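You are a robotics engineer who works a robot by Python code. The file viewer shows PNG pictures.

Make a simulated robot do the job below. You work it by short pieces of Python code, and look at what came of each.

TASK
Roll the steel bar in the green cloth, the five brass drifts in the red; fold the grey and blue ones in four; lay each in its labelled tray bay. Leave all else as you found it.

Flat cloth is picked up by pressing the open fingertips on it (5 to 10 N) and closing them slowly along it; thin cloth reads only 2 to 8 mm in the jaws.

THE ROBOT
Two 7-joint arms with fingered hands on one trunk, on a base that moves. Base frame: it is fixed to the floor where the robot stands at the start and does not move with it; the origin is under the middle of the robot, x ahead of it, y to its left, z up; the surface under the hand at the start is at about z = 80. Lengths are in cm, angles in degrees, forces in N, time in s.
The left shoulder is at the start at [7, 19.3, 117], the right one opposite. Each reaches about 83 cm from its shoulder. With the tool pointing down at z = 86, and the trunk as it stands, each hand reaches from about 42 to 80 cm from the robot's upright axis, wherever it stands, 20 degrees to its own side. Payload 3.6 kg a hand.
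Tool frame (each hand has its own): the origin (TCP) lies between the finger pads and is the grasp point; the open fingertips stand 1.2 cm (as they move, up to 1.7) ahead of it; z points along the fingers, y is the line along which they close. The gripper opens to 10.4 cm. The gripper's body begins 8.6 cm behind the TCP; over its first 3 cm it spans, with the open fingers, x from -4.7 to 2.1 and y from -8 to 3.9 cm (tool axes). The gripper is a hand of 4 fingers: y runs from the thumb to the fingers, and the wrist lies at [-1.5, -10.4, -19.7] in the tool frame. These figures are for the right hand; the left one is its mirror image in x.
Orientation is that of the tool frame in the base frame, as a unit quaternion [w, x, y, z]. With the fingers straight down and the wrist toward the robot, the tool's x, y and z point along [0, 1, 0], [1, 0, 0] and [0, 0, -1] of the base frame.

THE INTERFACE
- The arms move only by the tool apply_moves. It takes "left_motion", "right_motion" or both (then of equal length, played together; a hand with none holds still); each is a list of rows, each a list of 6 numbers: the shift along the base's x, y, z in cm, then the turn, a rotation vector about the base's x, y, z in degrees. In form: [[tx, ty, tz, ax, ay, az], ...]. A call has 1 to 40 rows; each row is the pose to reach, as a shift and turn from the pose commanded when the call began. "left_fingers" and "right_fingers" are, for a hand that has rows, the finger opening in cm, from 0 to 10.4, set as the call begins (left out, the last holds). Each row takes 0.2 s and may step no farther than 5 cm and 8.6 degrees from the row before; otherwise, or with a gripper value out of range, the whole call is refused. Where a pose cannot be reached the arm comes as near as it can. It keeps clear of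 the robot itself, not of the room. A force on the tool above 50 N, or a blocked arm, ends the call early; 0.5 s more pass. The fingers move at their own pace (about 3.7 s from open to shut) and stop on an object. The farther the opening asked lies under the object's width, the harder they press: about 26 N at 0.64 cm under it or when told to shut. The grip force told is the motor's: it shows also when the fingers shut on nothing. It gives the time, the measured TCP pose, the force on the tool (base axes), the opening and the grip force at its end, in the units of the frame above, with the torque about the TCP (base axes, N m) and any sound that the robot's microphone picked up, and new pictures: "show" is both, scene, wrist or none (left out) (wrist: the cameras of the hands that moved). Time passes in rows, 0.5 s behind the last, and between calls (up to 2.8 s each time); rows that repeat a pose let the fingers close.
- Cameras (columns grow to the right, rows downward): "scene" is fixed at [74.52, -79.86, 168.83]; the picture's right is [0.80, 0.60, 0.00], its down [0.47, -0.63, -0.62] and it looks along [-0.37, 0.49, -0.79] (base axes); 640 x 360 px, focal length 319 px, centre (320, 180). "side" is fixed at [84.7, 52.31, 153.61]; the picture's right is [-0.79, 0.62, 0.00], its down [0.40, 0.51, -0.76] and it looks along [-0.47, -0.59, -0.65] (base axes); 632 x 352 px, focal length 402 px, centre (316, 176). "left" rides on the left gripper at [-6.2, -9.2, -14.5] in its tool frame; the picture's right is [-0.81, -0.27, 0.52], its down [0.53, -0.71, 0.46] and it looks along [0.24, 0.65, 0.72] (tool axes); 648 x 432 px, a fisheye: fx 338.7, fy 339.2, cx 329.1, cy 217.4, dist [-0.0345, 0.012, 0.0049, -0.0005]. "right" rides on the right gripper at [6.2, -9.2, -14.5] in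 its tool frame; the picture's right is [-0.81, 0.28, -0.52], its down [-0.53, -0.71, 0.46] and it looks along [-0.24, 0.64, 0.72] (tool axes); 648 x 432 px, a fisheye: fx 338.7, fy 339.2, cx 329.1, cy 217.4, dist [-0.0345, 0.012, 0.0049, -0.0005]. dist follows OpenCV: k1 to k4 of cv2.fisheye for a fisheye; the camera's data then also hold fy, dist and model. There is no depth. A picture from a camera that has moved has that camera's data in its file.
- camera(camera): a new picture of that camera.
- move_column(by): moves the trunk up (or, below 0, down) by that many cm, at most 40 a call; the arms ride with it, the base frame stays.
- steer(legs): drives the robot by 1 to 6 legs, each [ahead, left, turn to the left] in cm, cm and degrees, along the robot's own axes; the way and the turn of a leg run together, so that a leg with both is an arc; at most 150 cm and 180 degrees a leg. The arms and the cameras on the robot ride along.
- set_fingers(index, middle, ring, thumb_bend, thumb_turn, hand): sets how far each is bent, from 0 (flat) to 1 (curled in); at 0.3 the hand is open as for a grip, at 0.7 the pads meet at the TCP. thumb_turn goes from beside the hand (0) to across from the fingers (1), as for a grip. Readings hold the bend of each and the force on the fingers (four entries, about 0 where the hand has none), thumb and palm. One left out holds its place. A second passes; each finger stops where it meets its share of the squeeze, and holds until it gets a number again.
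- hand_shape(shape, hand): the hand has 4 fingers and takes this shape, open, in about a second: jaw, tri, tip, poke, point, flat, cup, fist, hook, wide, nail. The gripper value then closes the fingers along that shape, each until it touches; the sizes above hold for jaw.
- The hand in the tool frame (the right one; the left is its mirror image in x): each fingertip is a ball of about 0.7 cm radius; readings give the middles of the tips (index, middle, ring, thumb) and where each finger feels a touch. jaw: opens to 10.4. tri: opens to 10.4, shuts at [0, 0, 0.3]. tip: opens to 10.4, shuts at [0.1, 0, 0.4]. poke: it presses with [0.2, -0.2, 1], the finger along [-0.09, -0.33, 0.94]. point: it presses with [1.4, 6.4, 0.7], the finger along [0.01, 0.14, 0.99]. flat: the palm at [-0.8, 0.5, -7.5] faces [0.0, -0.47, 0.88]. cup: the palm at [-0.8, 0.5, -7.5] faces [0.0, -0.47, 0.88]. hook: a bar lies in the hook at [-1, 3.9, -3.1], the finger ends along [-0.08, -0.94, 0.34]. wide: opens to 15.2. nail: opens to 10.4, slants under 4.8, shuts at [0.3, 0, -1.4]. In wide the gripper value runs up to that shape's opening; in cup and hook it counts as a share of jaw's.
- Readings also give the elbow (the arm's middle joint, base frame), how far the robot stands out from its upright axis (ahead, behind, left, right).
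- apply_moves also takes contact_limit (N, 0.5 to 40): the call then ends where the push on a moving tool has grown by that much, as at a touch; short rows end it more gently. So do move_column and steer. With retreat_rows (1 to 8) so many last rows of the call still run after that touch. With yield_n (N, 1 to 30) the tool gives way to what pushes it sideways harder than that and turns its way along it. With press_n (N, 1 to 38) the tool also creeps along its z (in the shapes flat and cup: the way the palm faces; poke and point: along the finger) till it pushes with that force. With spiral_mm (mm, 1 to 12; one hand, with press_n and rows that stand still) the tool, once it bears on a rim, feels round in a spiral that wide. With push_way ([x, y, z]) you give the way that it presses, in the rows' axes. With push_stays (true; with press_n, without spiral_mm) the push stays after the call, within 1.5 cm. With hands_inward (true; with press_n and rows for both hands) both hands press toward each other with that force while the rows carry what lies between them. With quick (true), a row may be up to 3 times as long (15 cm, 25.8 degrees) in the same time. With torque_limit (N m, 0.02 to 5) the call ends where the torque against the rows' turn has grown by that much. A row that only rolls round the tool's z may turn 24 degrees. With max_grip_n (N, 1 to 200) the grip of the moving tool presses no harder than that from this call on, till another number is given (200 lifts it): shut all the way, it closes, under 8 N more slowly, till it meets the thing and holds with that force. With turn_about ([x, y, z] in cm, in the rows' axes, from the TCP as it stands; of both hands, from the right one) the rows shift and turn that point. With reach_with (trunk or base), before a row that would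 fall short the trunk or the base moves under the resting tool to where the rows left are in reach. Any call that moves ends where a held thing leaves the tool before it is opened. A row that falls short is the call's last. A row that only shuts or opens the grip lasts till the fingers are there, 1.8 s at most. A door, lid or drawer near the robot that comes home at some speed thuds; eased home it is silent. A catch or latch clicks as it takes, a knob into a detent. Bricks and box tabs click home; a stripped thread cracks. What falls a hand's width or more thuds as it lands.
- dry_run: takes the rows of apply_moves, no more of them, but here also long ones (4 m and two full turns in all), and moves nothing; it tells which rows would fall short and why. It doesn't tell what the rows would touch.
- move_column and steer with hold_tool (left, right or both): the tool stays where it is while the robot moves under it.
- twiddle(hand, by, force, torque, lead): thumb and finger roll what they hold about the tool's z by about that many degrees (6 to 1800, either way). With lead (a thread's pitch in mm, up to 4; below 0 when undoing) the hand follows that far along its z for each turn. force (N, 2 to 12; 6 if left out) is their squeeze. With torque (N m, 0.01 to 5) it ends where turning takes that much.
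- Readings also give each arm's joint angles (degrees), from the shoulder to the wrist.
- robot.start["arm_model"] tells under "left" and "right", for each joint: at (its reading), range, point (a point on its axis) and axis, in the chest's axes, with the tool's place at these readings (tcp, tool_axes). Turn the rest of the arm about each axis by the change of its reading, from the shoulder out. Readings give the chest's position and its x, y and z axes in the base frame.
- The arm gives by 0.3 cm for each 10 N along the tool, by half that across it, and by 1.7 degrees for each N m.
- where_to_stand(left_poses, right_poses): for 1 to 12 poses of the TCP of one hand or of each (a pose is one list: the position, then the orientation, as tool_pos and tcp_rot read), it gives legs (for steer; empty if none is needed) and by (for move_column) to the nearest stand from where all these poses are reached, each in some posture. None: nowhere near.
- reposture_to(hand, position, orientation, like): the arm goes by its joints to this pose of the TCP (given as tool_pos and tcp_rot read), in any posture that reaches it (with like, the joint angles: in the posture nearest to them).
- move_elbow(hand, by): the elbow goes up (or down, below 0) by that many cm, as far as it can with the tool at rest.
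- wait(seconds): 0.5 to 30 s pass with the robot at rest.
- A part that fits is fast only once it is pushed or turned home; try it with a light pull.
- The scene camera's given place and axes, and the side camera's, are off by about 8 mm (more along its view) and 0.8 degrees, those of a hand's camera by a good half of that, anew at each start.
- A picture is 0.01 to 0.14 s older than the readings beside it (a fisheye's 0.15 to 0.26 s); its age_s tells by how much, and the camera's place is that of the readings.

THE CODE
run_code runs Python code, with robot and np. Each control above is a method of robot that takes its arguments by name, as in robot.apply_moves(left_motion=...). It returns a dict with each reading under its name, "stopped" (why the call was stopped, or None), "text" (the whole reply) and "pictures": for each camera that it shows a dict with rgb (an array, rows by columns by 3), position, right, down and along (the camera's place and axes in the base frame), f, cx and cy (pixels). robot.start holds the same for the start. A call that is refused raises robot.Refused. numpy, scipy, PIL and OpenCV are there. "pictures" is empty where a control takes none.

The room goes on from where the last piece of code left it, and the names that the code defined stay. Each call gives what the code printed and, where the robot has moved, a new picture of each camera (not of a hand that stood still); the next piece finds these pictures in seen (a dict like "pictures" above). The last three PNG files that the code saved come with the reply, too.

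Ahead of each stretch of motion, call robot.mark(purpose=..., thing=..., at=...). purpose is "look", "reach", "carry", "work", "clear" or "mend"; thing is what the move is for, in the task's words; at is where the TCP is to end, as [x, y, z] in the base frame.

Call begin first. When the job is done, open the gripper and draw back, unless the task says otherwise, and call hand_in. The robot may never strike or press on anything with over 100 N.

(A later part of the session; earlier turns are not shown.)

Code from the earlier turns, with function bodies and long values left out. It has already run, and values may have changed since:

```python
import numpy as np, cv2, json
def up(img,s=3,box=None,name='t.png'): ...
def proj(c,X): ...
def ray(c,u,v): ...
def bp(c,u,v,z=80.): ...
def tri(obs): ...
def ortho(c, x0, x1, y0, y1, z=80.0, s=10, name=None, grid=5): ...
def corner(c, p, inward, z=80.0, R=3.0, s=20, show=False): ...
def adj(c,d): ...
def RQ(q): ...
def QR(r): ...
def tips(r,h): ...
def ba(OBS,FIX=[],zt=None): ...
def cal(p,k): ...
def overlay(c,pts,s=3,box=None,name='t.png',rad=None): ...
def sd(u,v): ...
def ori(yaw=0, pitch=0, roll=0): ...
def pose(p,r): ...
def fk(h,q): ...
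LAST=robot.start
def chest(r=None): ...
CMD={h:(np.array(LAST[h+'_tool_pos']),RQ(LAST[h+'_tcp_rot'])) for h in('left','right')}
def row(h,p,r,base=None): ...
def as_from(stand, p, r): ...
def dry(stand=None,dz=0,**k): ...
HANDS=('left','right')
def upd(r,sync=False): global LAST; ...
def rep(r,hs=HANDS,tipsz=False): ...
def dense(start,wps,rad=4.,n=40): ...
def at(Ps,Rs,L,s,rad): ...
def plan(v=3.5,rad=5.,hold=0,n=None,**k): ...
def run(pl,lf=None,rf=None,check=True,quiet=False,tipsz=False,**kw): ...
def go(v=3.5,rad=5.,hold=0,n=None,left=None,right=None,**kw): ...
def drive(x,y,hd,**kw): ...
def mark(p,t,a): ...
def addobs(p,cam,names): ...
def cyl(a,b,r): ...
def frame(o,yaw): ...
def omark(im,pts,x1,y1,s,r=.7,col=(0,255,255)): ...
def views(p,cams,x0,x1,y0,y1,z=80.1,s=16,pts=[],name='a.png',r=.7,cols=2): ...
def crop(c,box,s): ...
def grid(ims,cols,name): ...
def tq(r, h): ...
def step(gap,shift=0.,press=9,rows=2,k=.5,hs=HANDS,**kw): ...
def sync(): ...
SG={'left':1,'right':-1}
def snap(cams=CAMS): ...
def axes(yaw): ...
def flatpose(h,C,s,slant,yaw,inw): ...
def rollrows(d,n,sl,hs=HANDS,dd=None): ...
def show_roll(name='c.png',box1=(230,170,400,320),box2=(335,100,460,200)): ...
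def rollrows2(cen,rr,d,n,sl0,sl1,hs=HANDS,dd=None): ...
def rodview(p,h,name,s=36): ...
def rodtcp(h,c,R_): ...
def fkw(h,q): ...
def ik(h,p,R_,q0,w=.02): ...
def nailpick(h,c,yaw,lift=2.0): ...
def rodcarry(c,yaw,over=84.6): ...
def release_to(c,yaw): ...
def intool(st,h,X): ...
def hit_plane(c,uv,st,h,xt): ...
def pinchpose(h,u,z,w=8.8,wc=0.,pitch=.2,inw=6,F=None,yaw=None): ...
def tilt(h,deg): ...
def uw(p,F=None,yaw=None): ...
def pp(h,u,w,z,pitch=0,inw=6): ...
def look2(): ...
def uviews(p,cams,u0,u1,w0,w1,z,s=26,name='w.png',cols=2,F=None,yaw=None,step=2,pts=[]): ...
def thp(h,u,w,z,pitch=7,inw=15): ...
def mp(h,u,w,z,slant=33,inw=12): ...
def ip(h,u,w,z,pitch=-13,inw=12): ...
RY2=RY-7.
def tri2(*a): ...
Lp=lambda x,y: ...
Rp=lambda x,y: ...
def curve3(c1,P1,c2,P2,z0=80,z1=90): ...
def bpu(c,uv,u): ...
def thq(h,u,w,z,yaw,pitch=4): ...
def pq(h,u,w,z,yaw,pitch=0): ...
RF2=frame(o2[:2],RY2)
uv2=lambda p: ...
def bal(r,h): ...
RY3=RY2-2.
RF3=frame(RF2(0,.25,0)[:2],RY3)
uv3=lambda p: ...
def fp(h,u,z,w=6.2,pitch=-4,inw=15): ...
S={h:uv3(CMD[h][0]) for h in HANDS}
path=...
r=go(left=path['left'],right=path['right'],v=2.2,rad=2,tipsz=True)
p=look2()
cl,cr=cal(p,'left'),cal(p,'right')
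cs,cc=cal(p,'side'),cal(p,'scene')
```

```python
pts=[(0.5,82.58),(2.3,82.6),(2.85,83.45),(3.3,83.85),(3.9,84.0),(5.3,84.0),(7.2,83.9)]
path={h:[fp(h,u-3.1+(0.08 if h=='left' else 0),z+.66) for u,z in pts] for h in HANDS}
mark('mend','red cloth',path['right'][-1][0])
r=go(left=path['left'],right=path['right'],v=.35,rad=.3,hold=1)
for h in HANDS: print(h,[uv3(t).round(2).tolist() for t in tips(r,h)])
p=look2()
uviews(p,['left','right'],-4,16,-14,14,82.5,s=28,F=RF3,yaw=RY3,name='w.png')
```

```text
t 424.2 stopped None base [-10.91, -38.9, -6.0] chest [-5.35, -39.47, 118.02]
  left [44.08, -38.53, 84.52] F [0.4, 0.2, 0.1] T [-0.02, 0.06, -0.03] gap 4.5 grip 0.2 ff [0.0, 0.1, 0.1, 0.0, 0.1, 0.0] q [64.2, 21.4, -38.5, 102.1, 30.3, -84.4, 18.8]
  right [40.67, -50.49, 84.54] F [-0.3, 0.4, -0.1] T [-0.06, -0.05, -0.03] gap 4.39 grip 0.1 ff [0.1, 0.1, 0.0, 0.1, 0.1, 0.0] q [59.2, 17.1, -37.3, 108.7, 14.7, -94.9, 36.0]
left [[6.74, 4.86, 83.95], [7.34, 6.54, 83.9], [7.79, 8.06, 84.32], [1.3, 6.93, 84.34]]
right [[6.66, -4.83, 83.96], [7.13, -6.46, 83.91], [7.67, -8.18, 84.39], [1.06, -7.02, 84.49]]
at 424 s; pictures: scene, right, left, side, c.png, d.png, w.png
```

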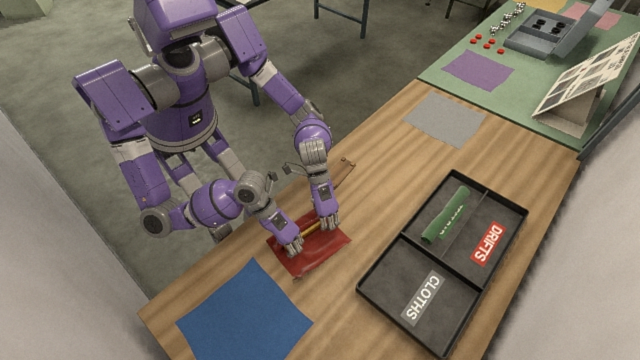

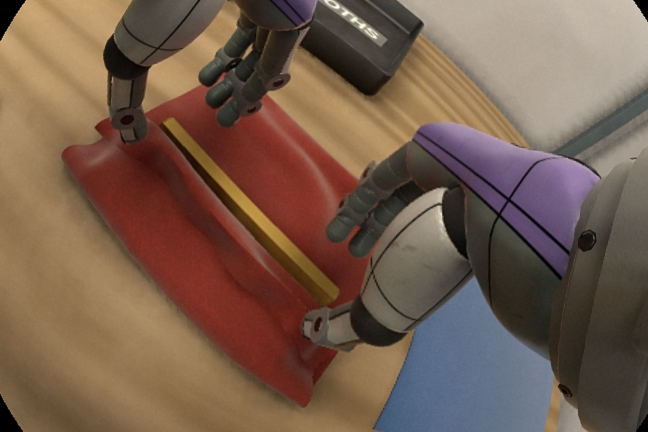

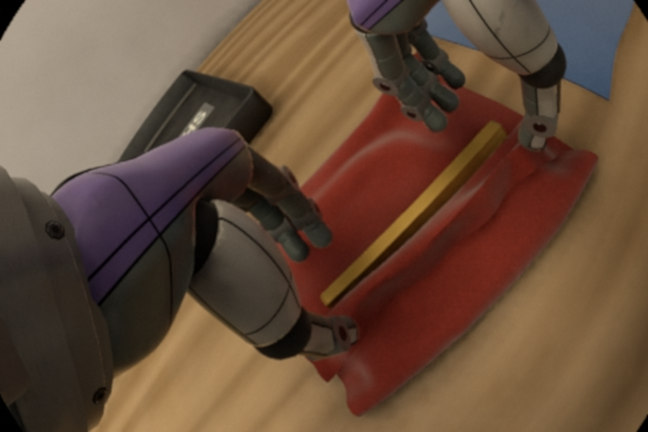

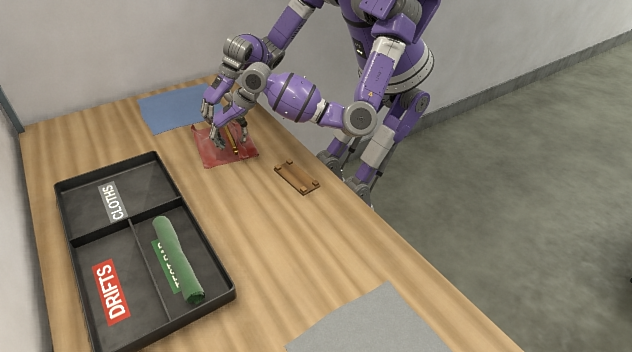

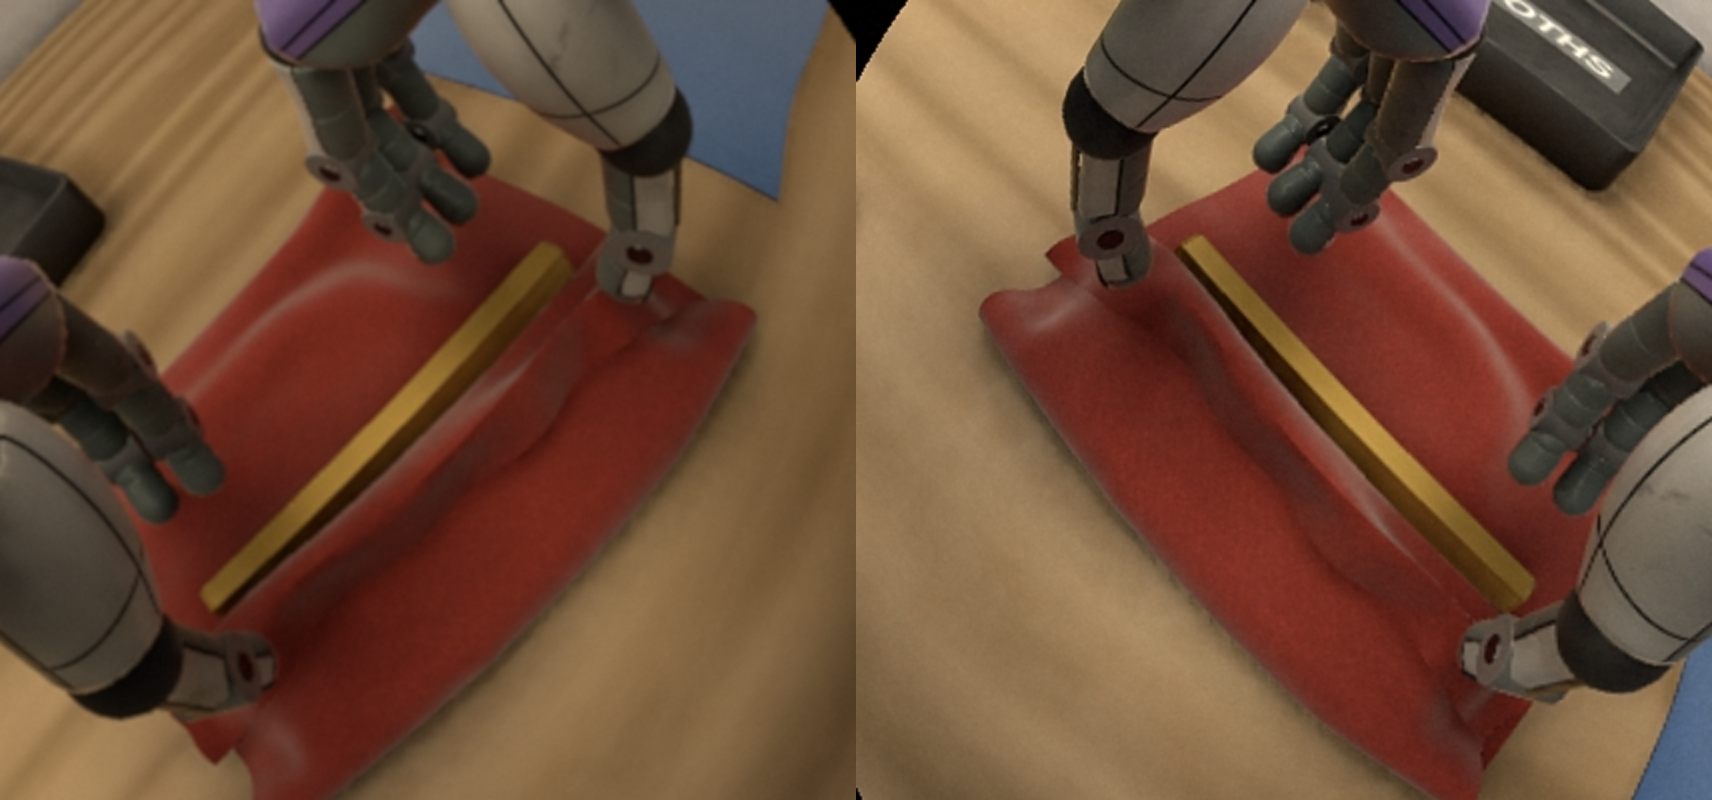

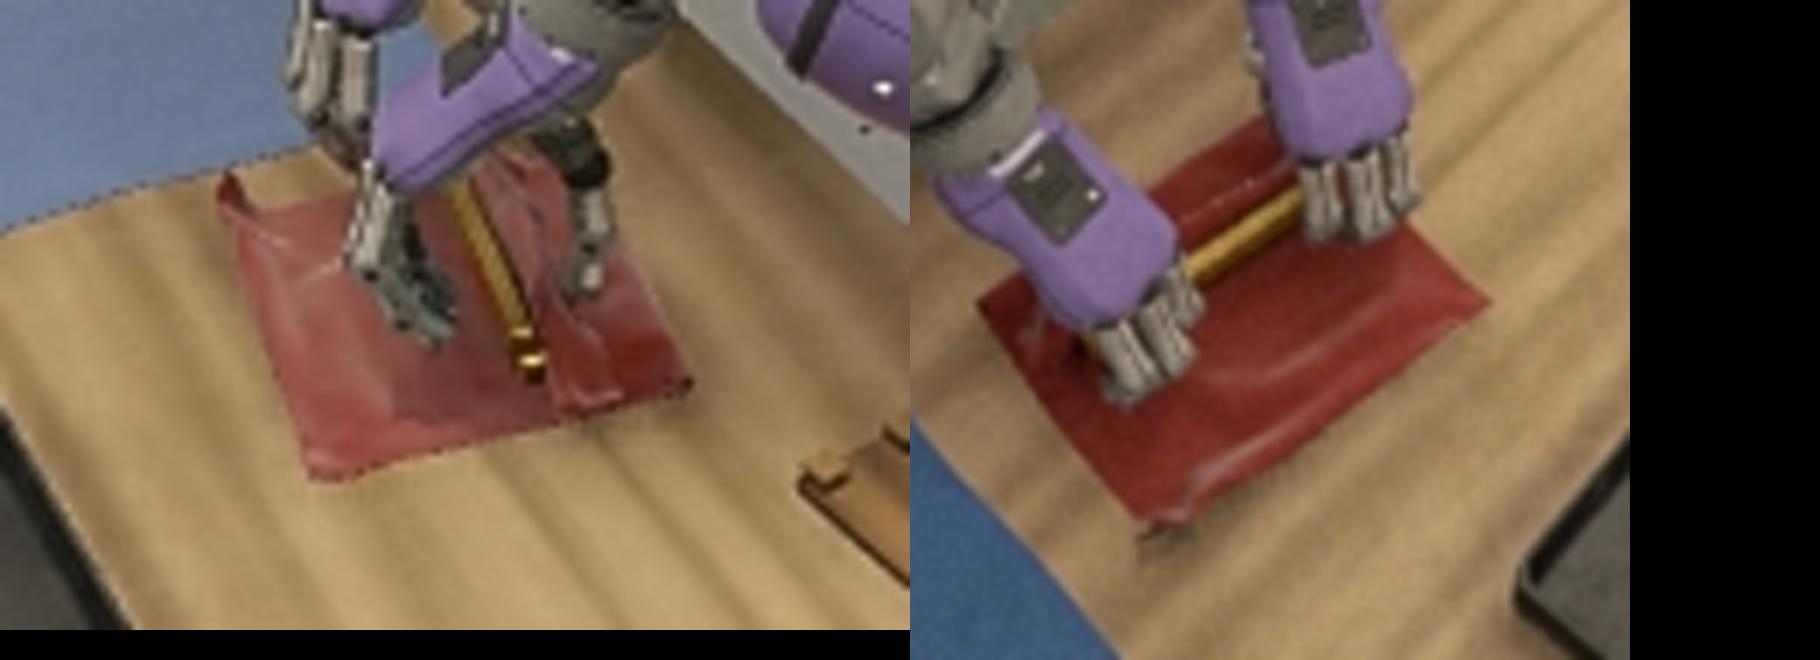

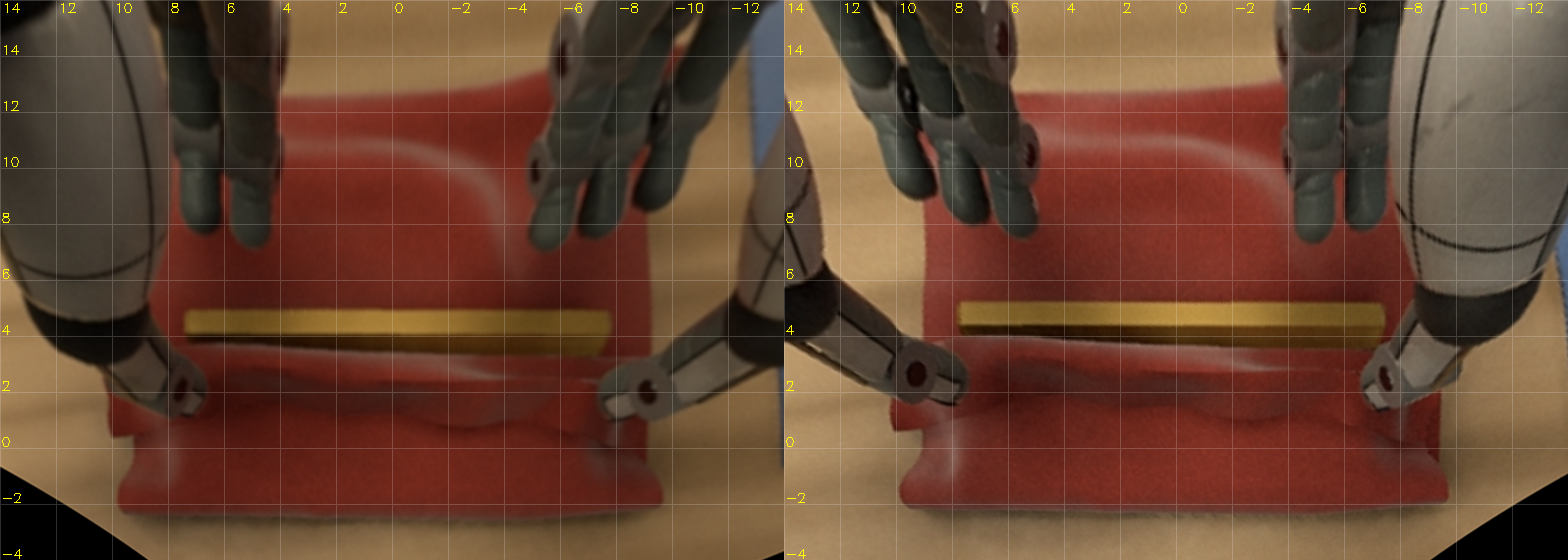

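```python
# thumb ball at about TCP-4.0 in u with opening 6.5
mark('mend','red cloth',fp('right',8.0,82.55)[0])
path={h:[fp(h,4.15,83.6),fp(h,4.15,82.9)] for h in HANDS}
r=go(left=path['left'],right=path['right'],n=6,lf=6.5,rf=6.5,quiet=True)
T={h:np.array([uv3(t) for t in tips(r,h)]) for h in HANDS};print({h:T[h].round(2).tolist() for h in HANDS})
path={}
for h in HANDS:
    c=uv3(CMD[h][0]);du=c[0]-T[h][3,0];dz=c[2]-T[h][3,2]
    path[h]=[fp(h,u+du,z+dz) for u,z in [(0.4,82.42),(2.0,82.42),(4.2,82.45)]]
r=go(left=path['left'],right=path['right'],v=.3,rad=.3,hold=1)
for h in HANDS: print(h,[uv3(t).round(2).tolist() for t in tips(r,h)])
p=look2()
uviews(p,['left','right'],-4,16,-14,14,81.7,s=28,F=RF3,yaw=RY3,name='w.png')
```

```text
{'left': [[7.74, 4.68, 82.28], [8.2, 6.27, 82.29], [8.79, 7.81, 82.61], [0.37, 7.31, 82.89]], 'right': [[7.64, -4.65, 82.2], [8.15, -6.27, 82.21], [8.72, -7.87, 82.64], [0.27, -7.21, 82.9]]}
t 429.5 stopped None base [-10.91, -38.9, -6.0] chest [-5.36, -39.46, 118.04]
  left [47.73, -39.52, 82.42] F [0.7, 0.0, 0.1] T [0.01, 0.1, -0.02] gap 6.23 grip 0.1 ff [0.0, 0.0, 0.0, 0.1, 0.1, 0.1] q [67.3, 17.7, -39.3, 90.1, 29.9, -78.2, 14.7]
  right [44.52, -51.52, 82.44] F [-0.3, 0.4, 0.1] T [-0.07, -0.03, -0.03] gap 6.34 grip 0.0 ff [0.1, 0.0, 0.0, 0.0, 0.1, 0.0] q [62.1, 16.2, -37.5, 97.8, 15.8, -87.3, 33.4]
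left [[11.53, 4.65, 81.82], [11.99, 6.24, 81.83], [12.58, 7.78, 82.15], [4.15, 7.28, 82.43]]
right [[11.57, -4.62, 81.77], [12.09, -6.24, 81.78], [12.65, -7.84, 82.21], [4.1, -7.26, 82.42]]
at 430 s; pictures: scene, right, left, side, c.png, d.png, w.png
```

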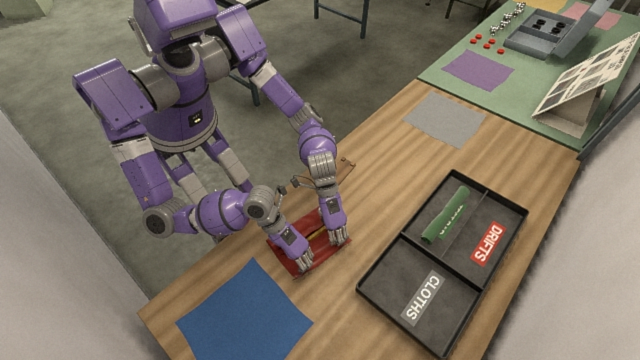

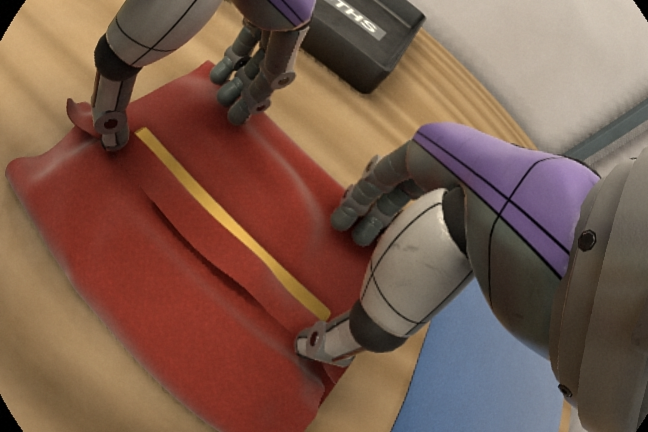

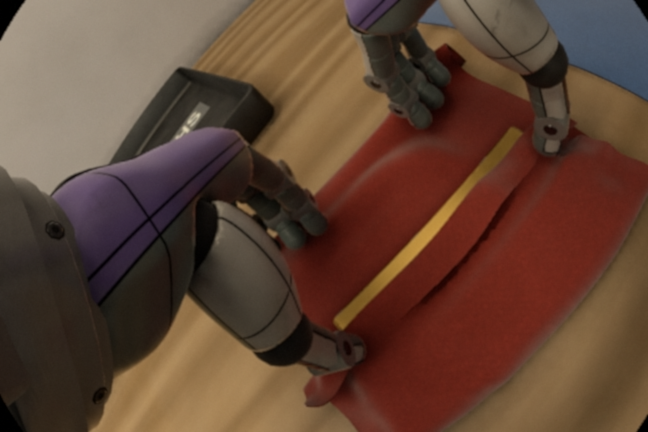

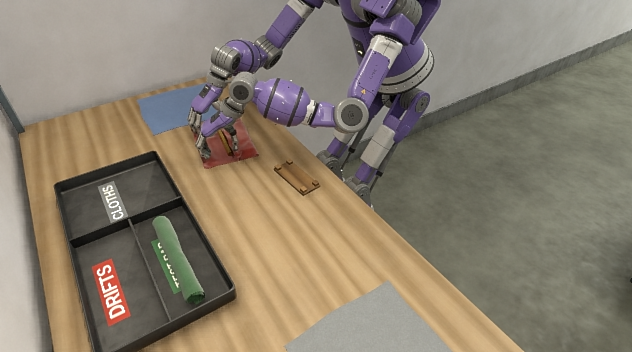

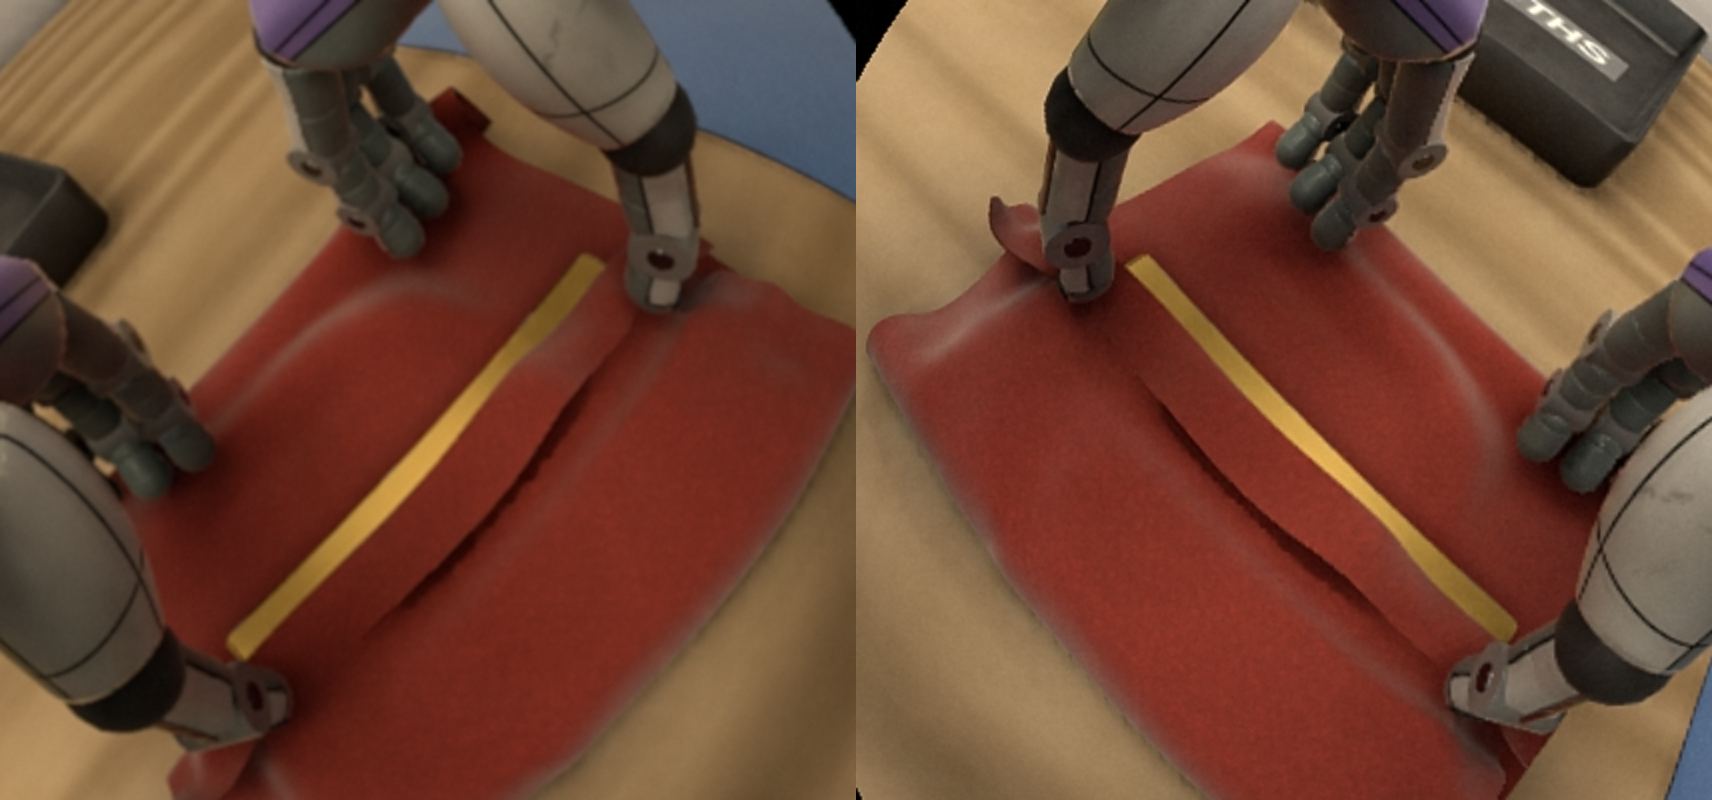

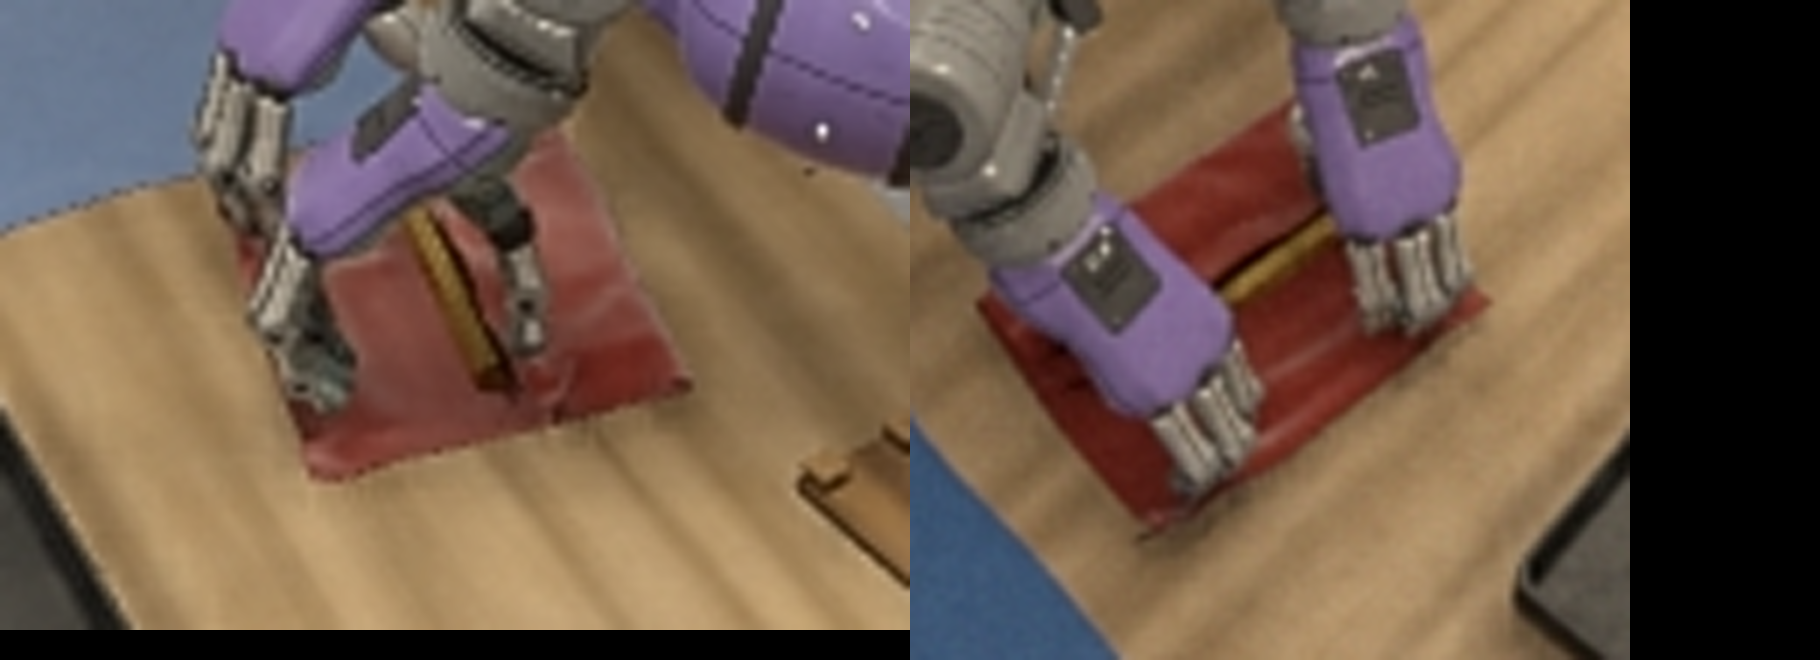

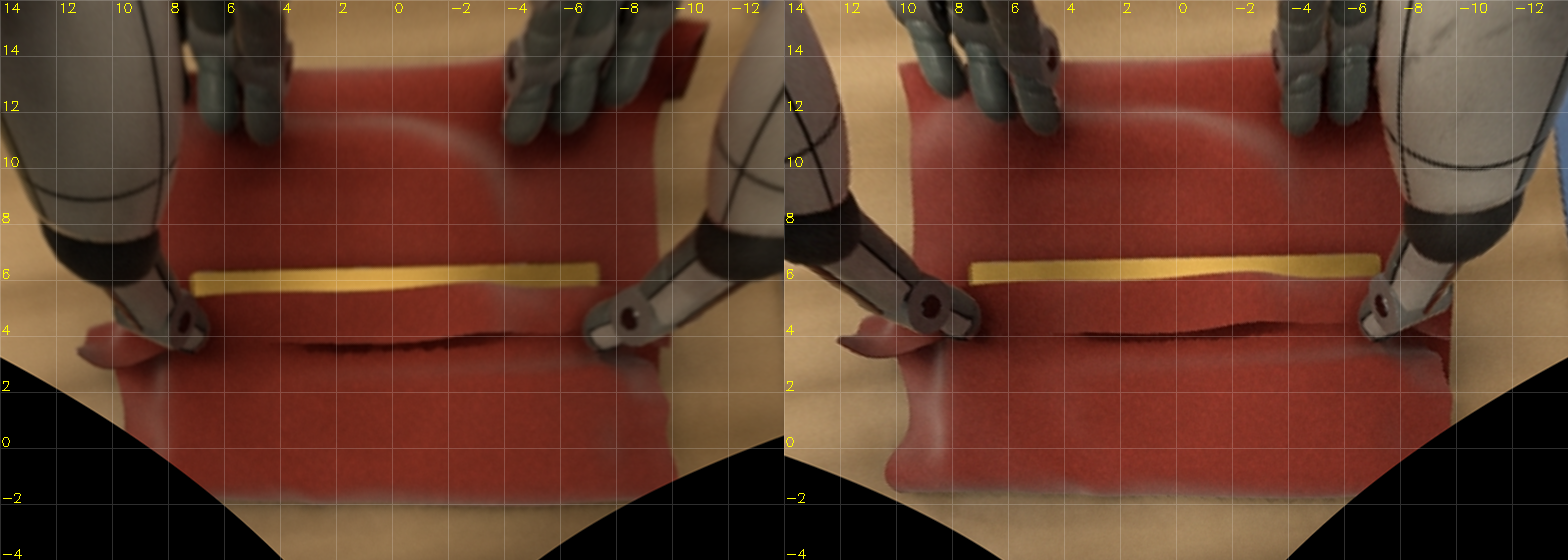

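```python
def thumbpose(h,u,w,z,pitch,inw=15):
    R=ori(RY3-inw*SG[h],pitch);t=np.array(LAST[h+'_fingertips'])[3]
    return RF3(u,w*SG[h],z)-R.apply(t),R
path={h:[thumbpose(h,5.8,7.25,82.46,-2.5),thumbpose(h,7.8,7.25,82.44,-1)] for h in HANDS}
mark('mend','red cloth',path['right'][-1][0])
r=go(left=path['left'],right=path['right'],v=.35,rad=.3,hold=1)
for h in HANDS: print(h,[uv3(t).round(2).tolist() for t in tips(r,h)])
p=look2()
uviews(p,['left','right'],-4,16,-14,14,81.7,s=28,F=RF3,yaw=RY3,name='w.png')
```

```text
t 432.4 stopped None base [-10.91, -38.9, -6.0] chest [-5.36, -39.46, 118.04]
  left [51.25, -40.44, 82.63] F [0.5, -0.1, 0.1] T [0.02, 0.07, -0.02] gap 6.23 grip 0.1 ff [0.0, 0.0, 0.0, 0.0, 0.0, 0.0] q [70.4, 15.1, -39.0, 82.0, 29.5, -72.4, 11.7]
  right [48.03, -52.49, 82.72] F [-0.3, 0.4, 0.1] T [-0.05, -0.03, -0.03] gap 6.34 grip 0.1 ff [0.1, 0.0, 0.0, 0.0, 0.0, 0.0] q [64.8, 15.5, -36.7, 91.5, 15.4, -81.2, 31.2]
left [[15.19, 4.7, 82.22], [15.65, 6.29, 82.24], [16.22, 7.83, 82.58], [7.79, 7.34, 82.44]]
right [[15.25, -4.61, 82.27], [15.76, -6.23, 82.28], [16.3, -7.84, 82.72], [7.74, -7.25, 82.46]]
at 432 s; pictures: scene, right, left, side, c.png, d.png, w.png
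```

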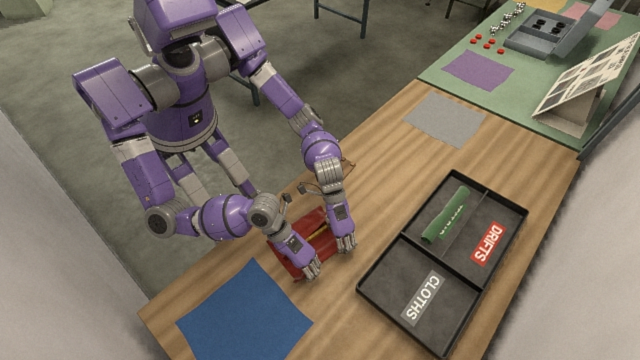

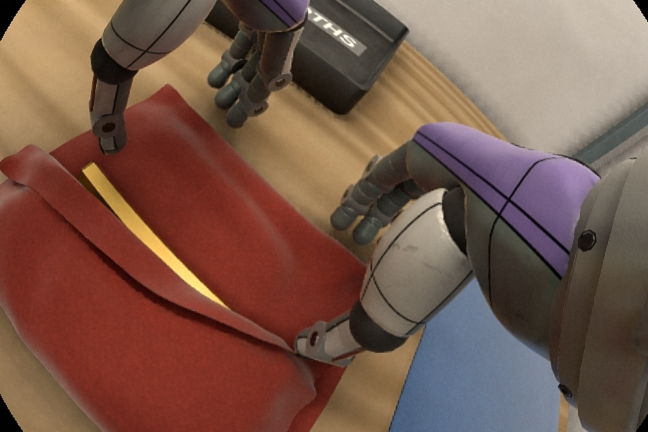

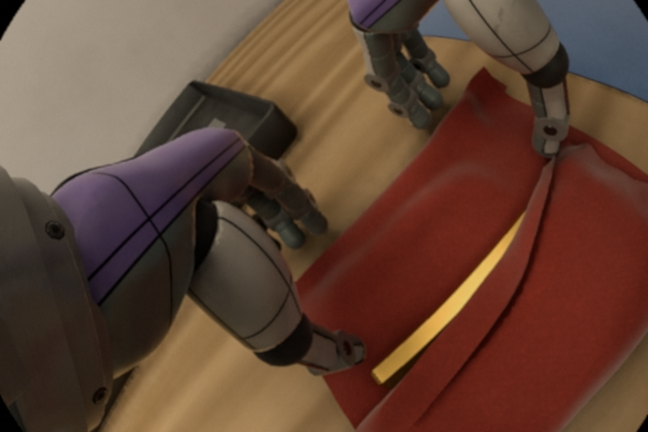

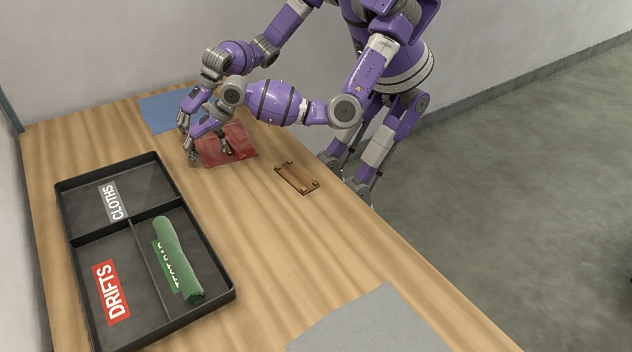

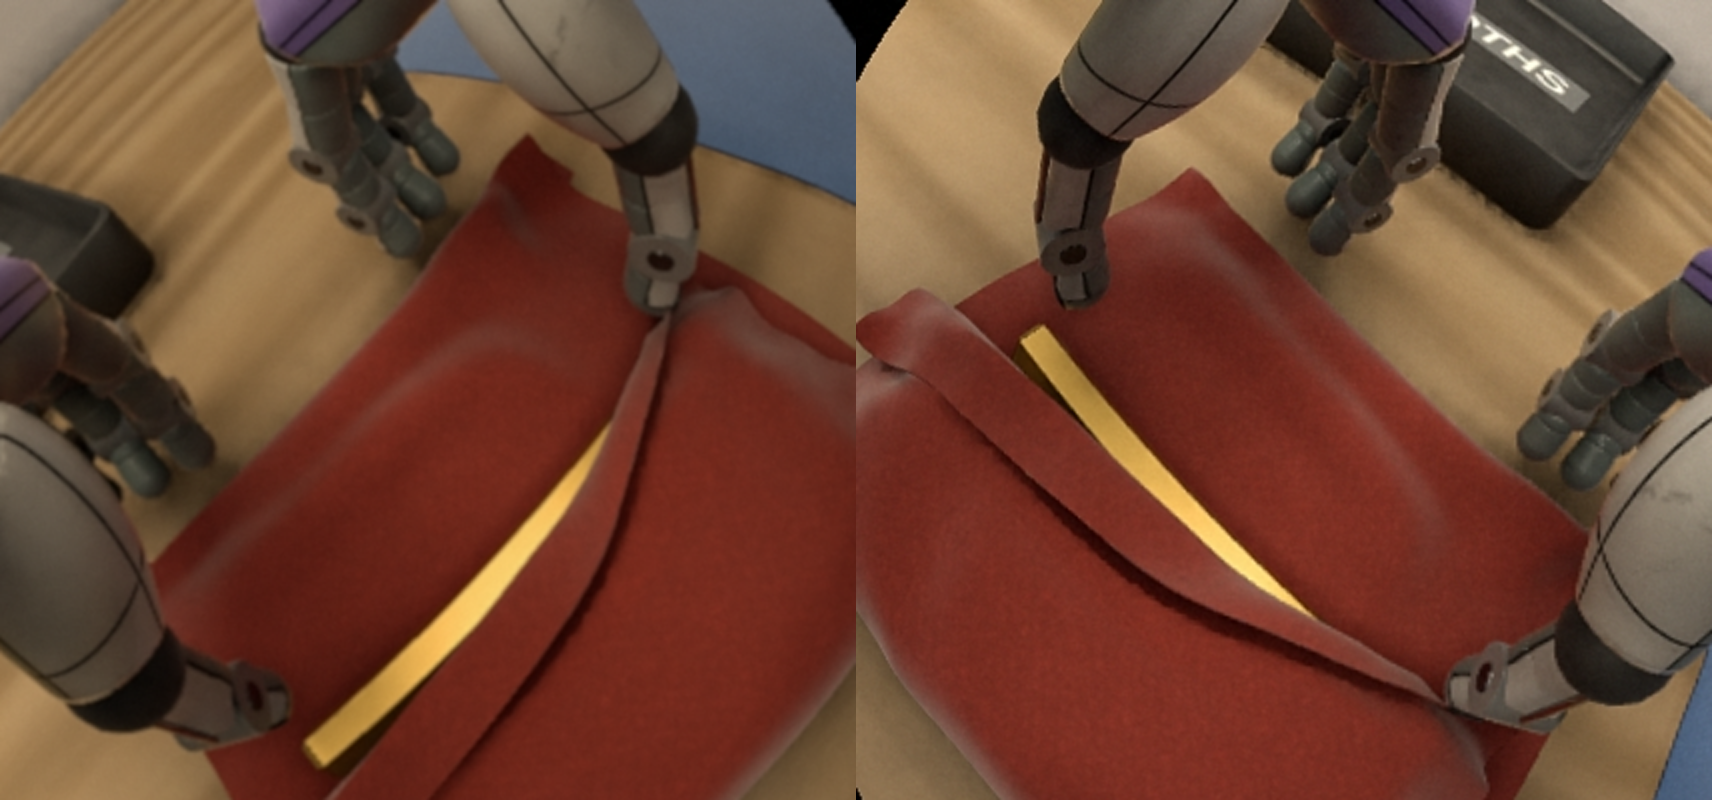

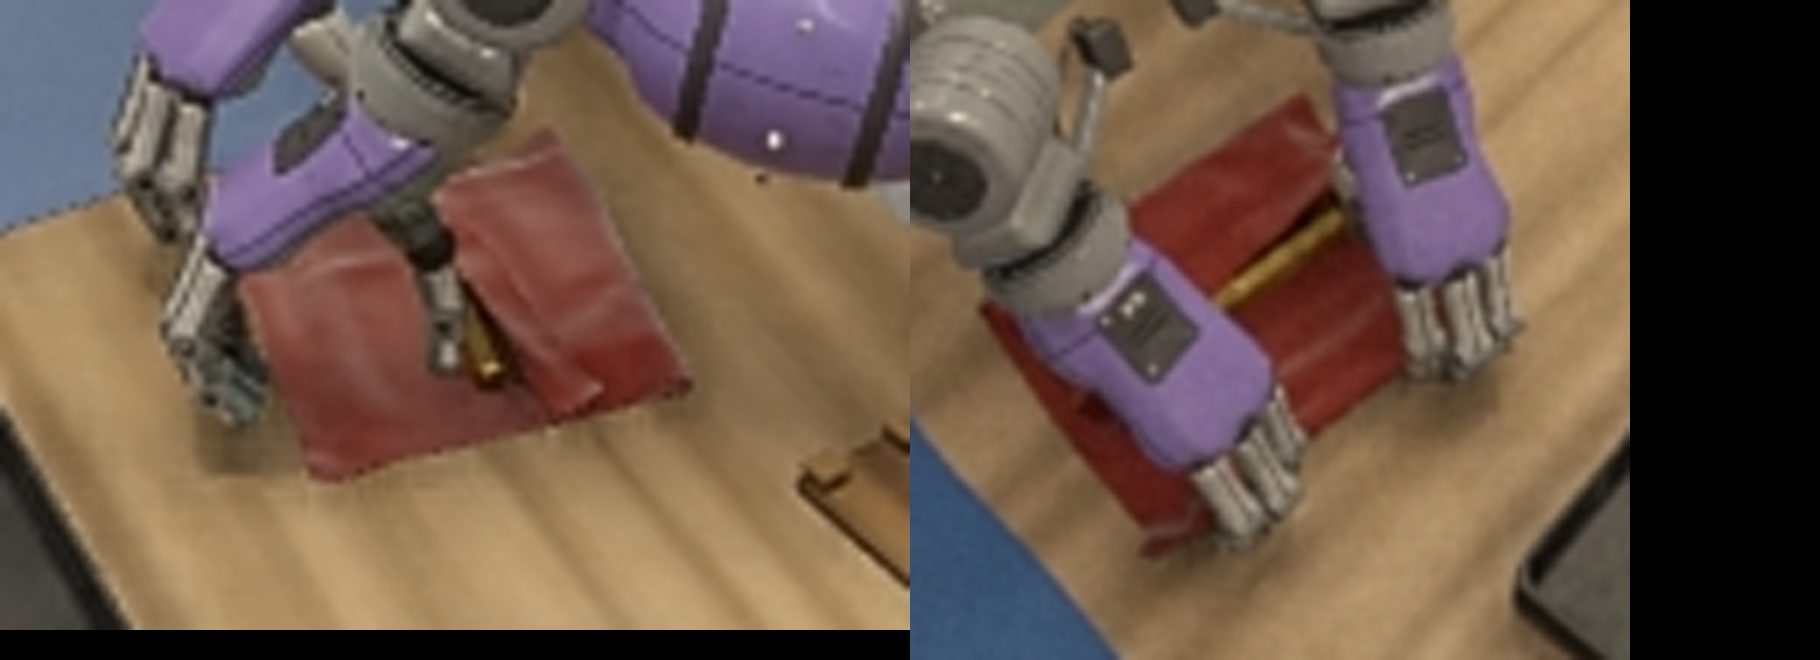

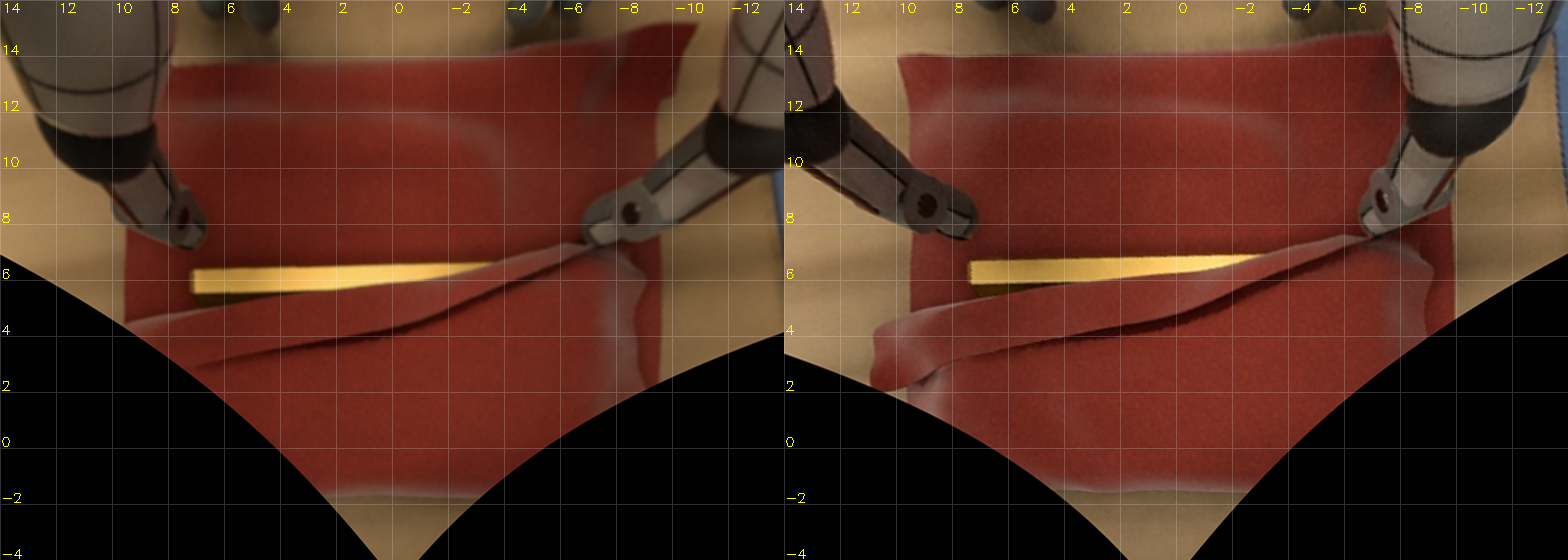

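```python
p=snap();PH=p
grid([crop(p['left'],(480,100,620,280),6.),crop(p['right'],(200,250,360,410),6.)],2,'c.png')
grid([crop(p['right'],(0,120,220,330),6.)],1,'d.png')
grid([crop(p['side'],(212,112,267,167),17),crop(p['scene'],(275,200,335,255),16)],2,'e.png')
```

```text
at 432 s; pictures: c.png, d.png, e.png
```

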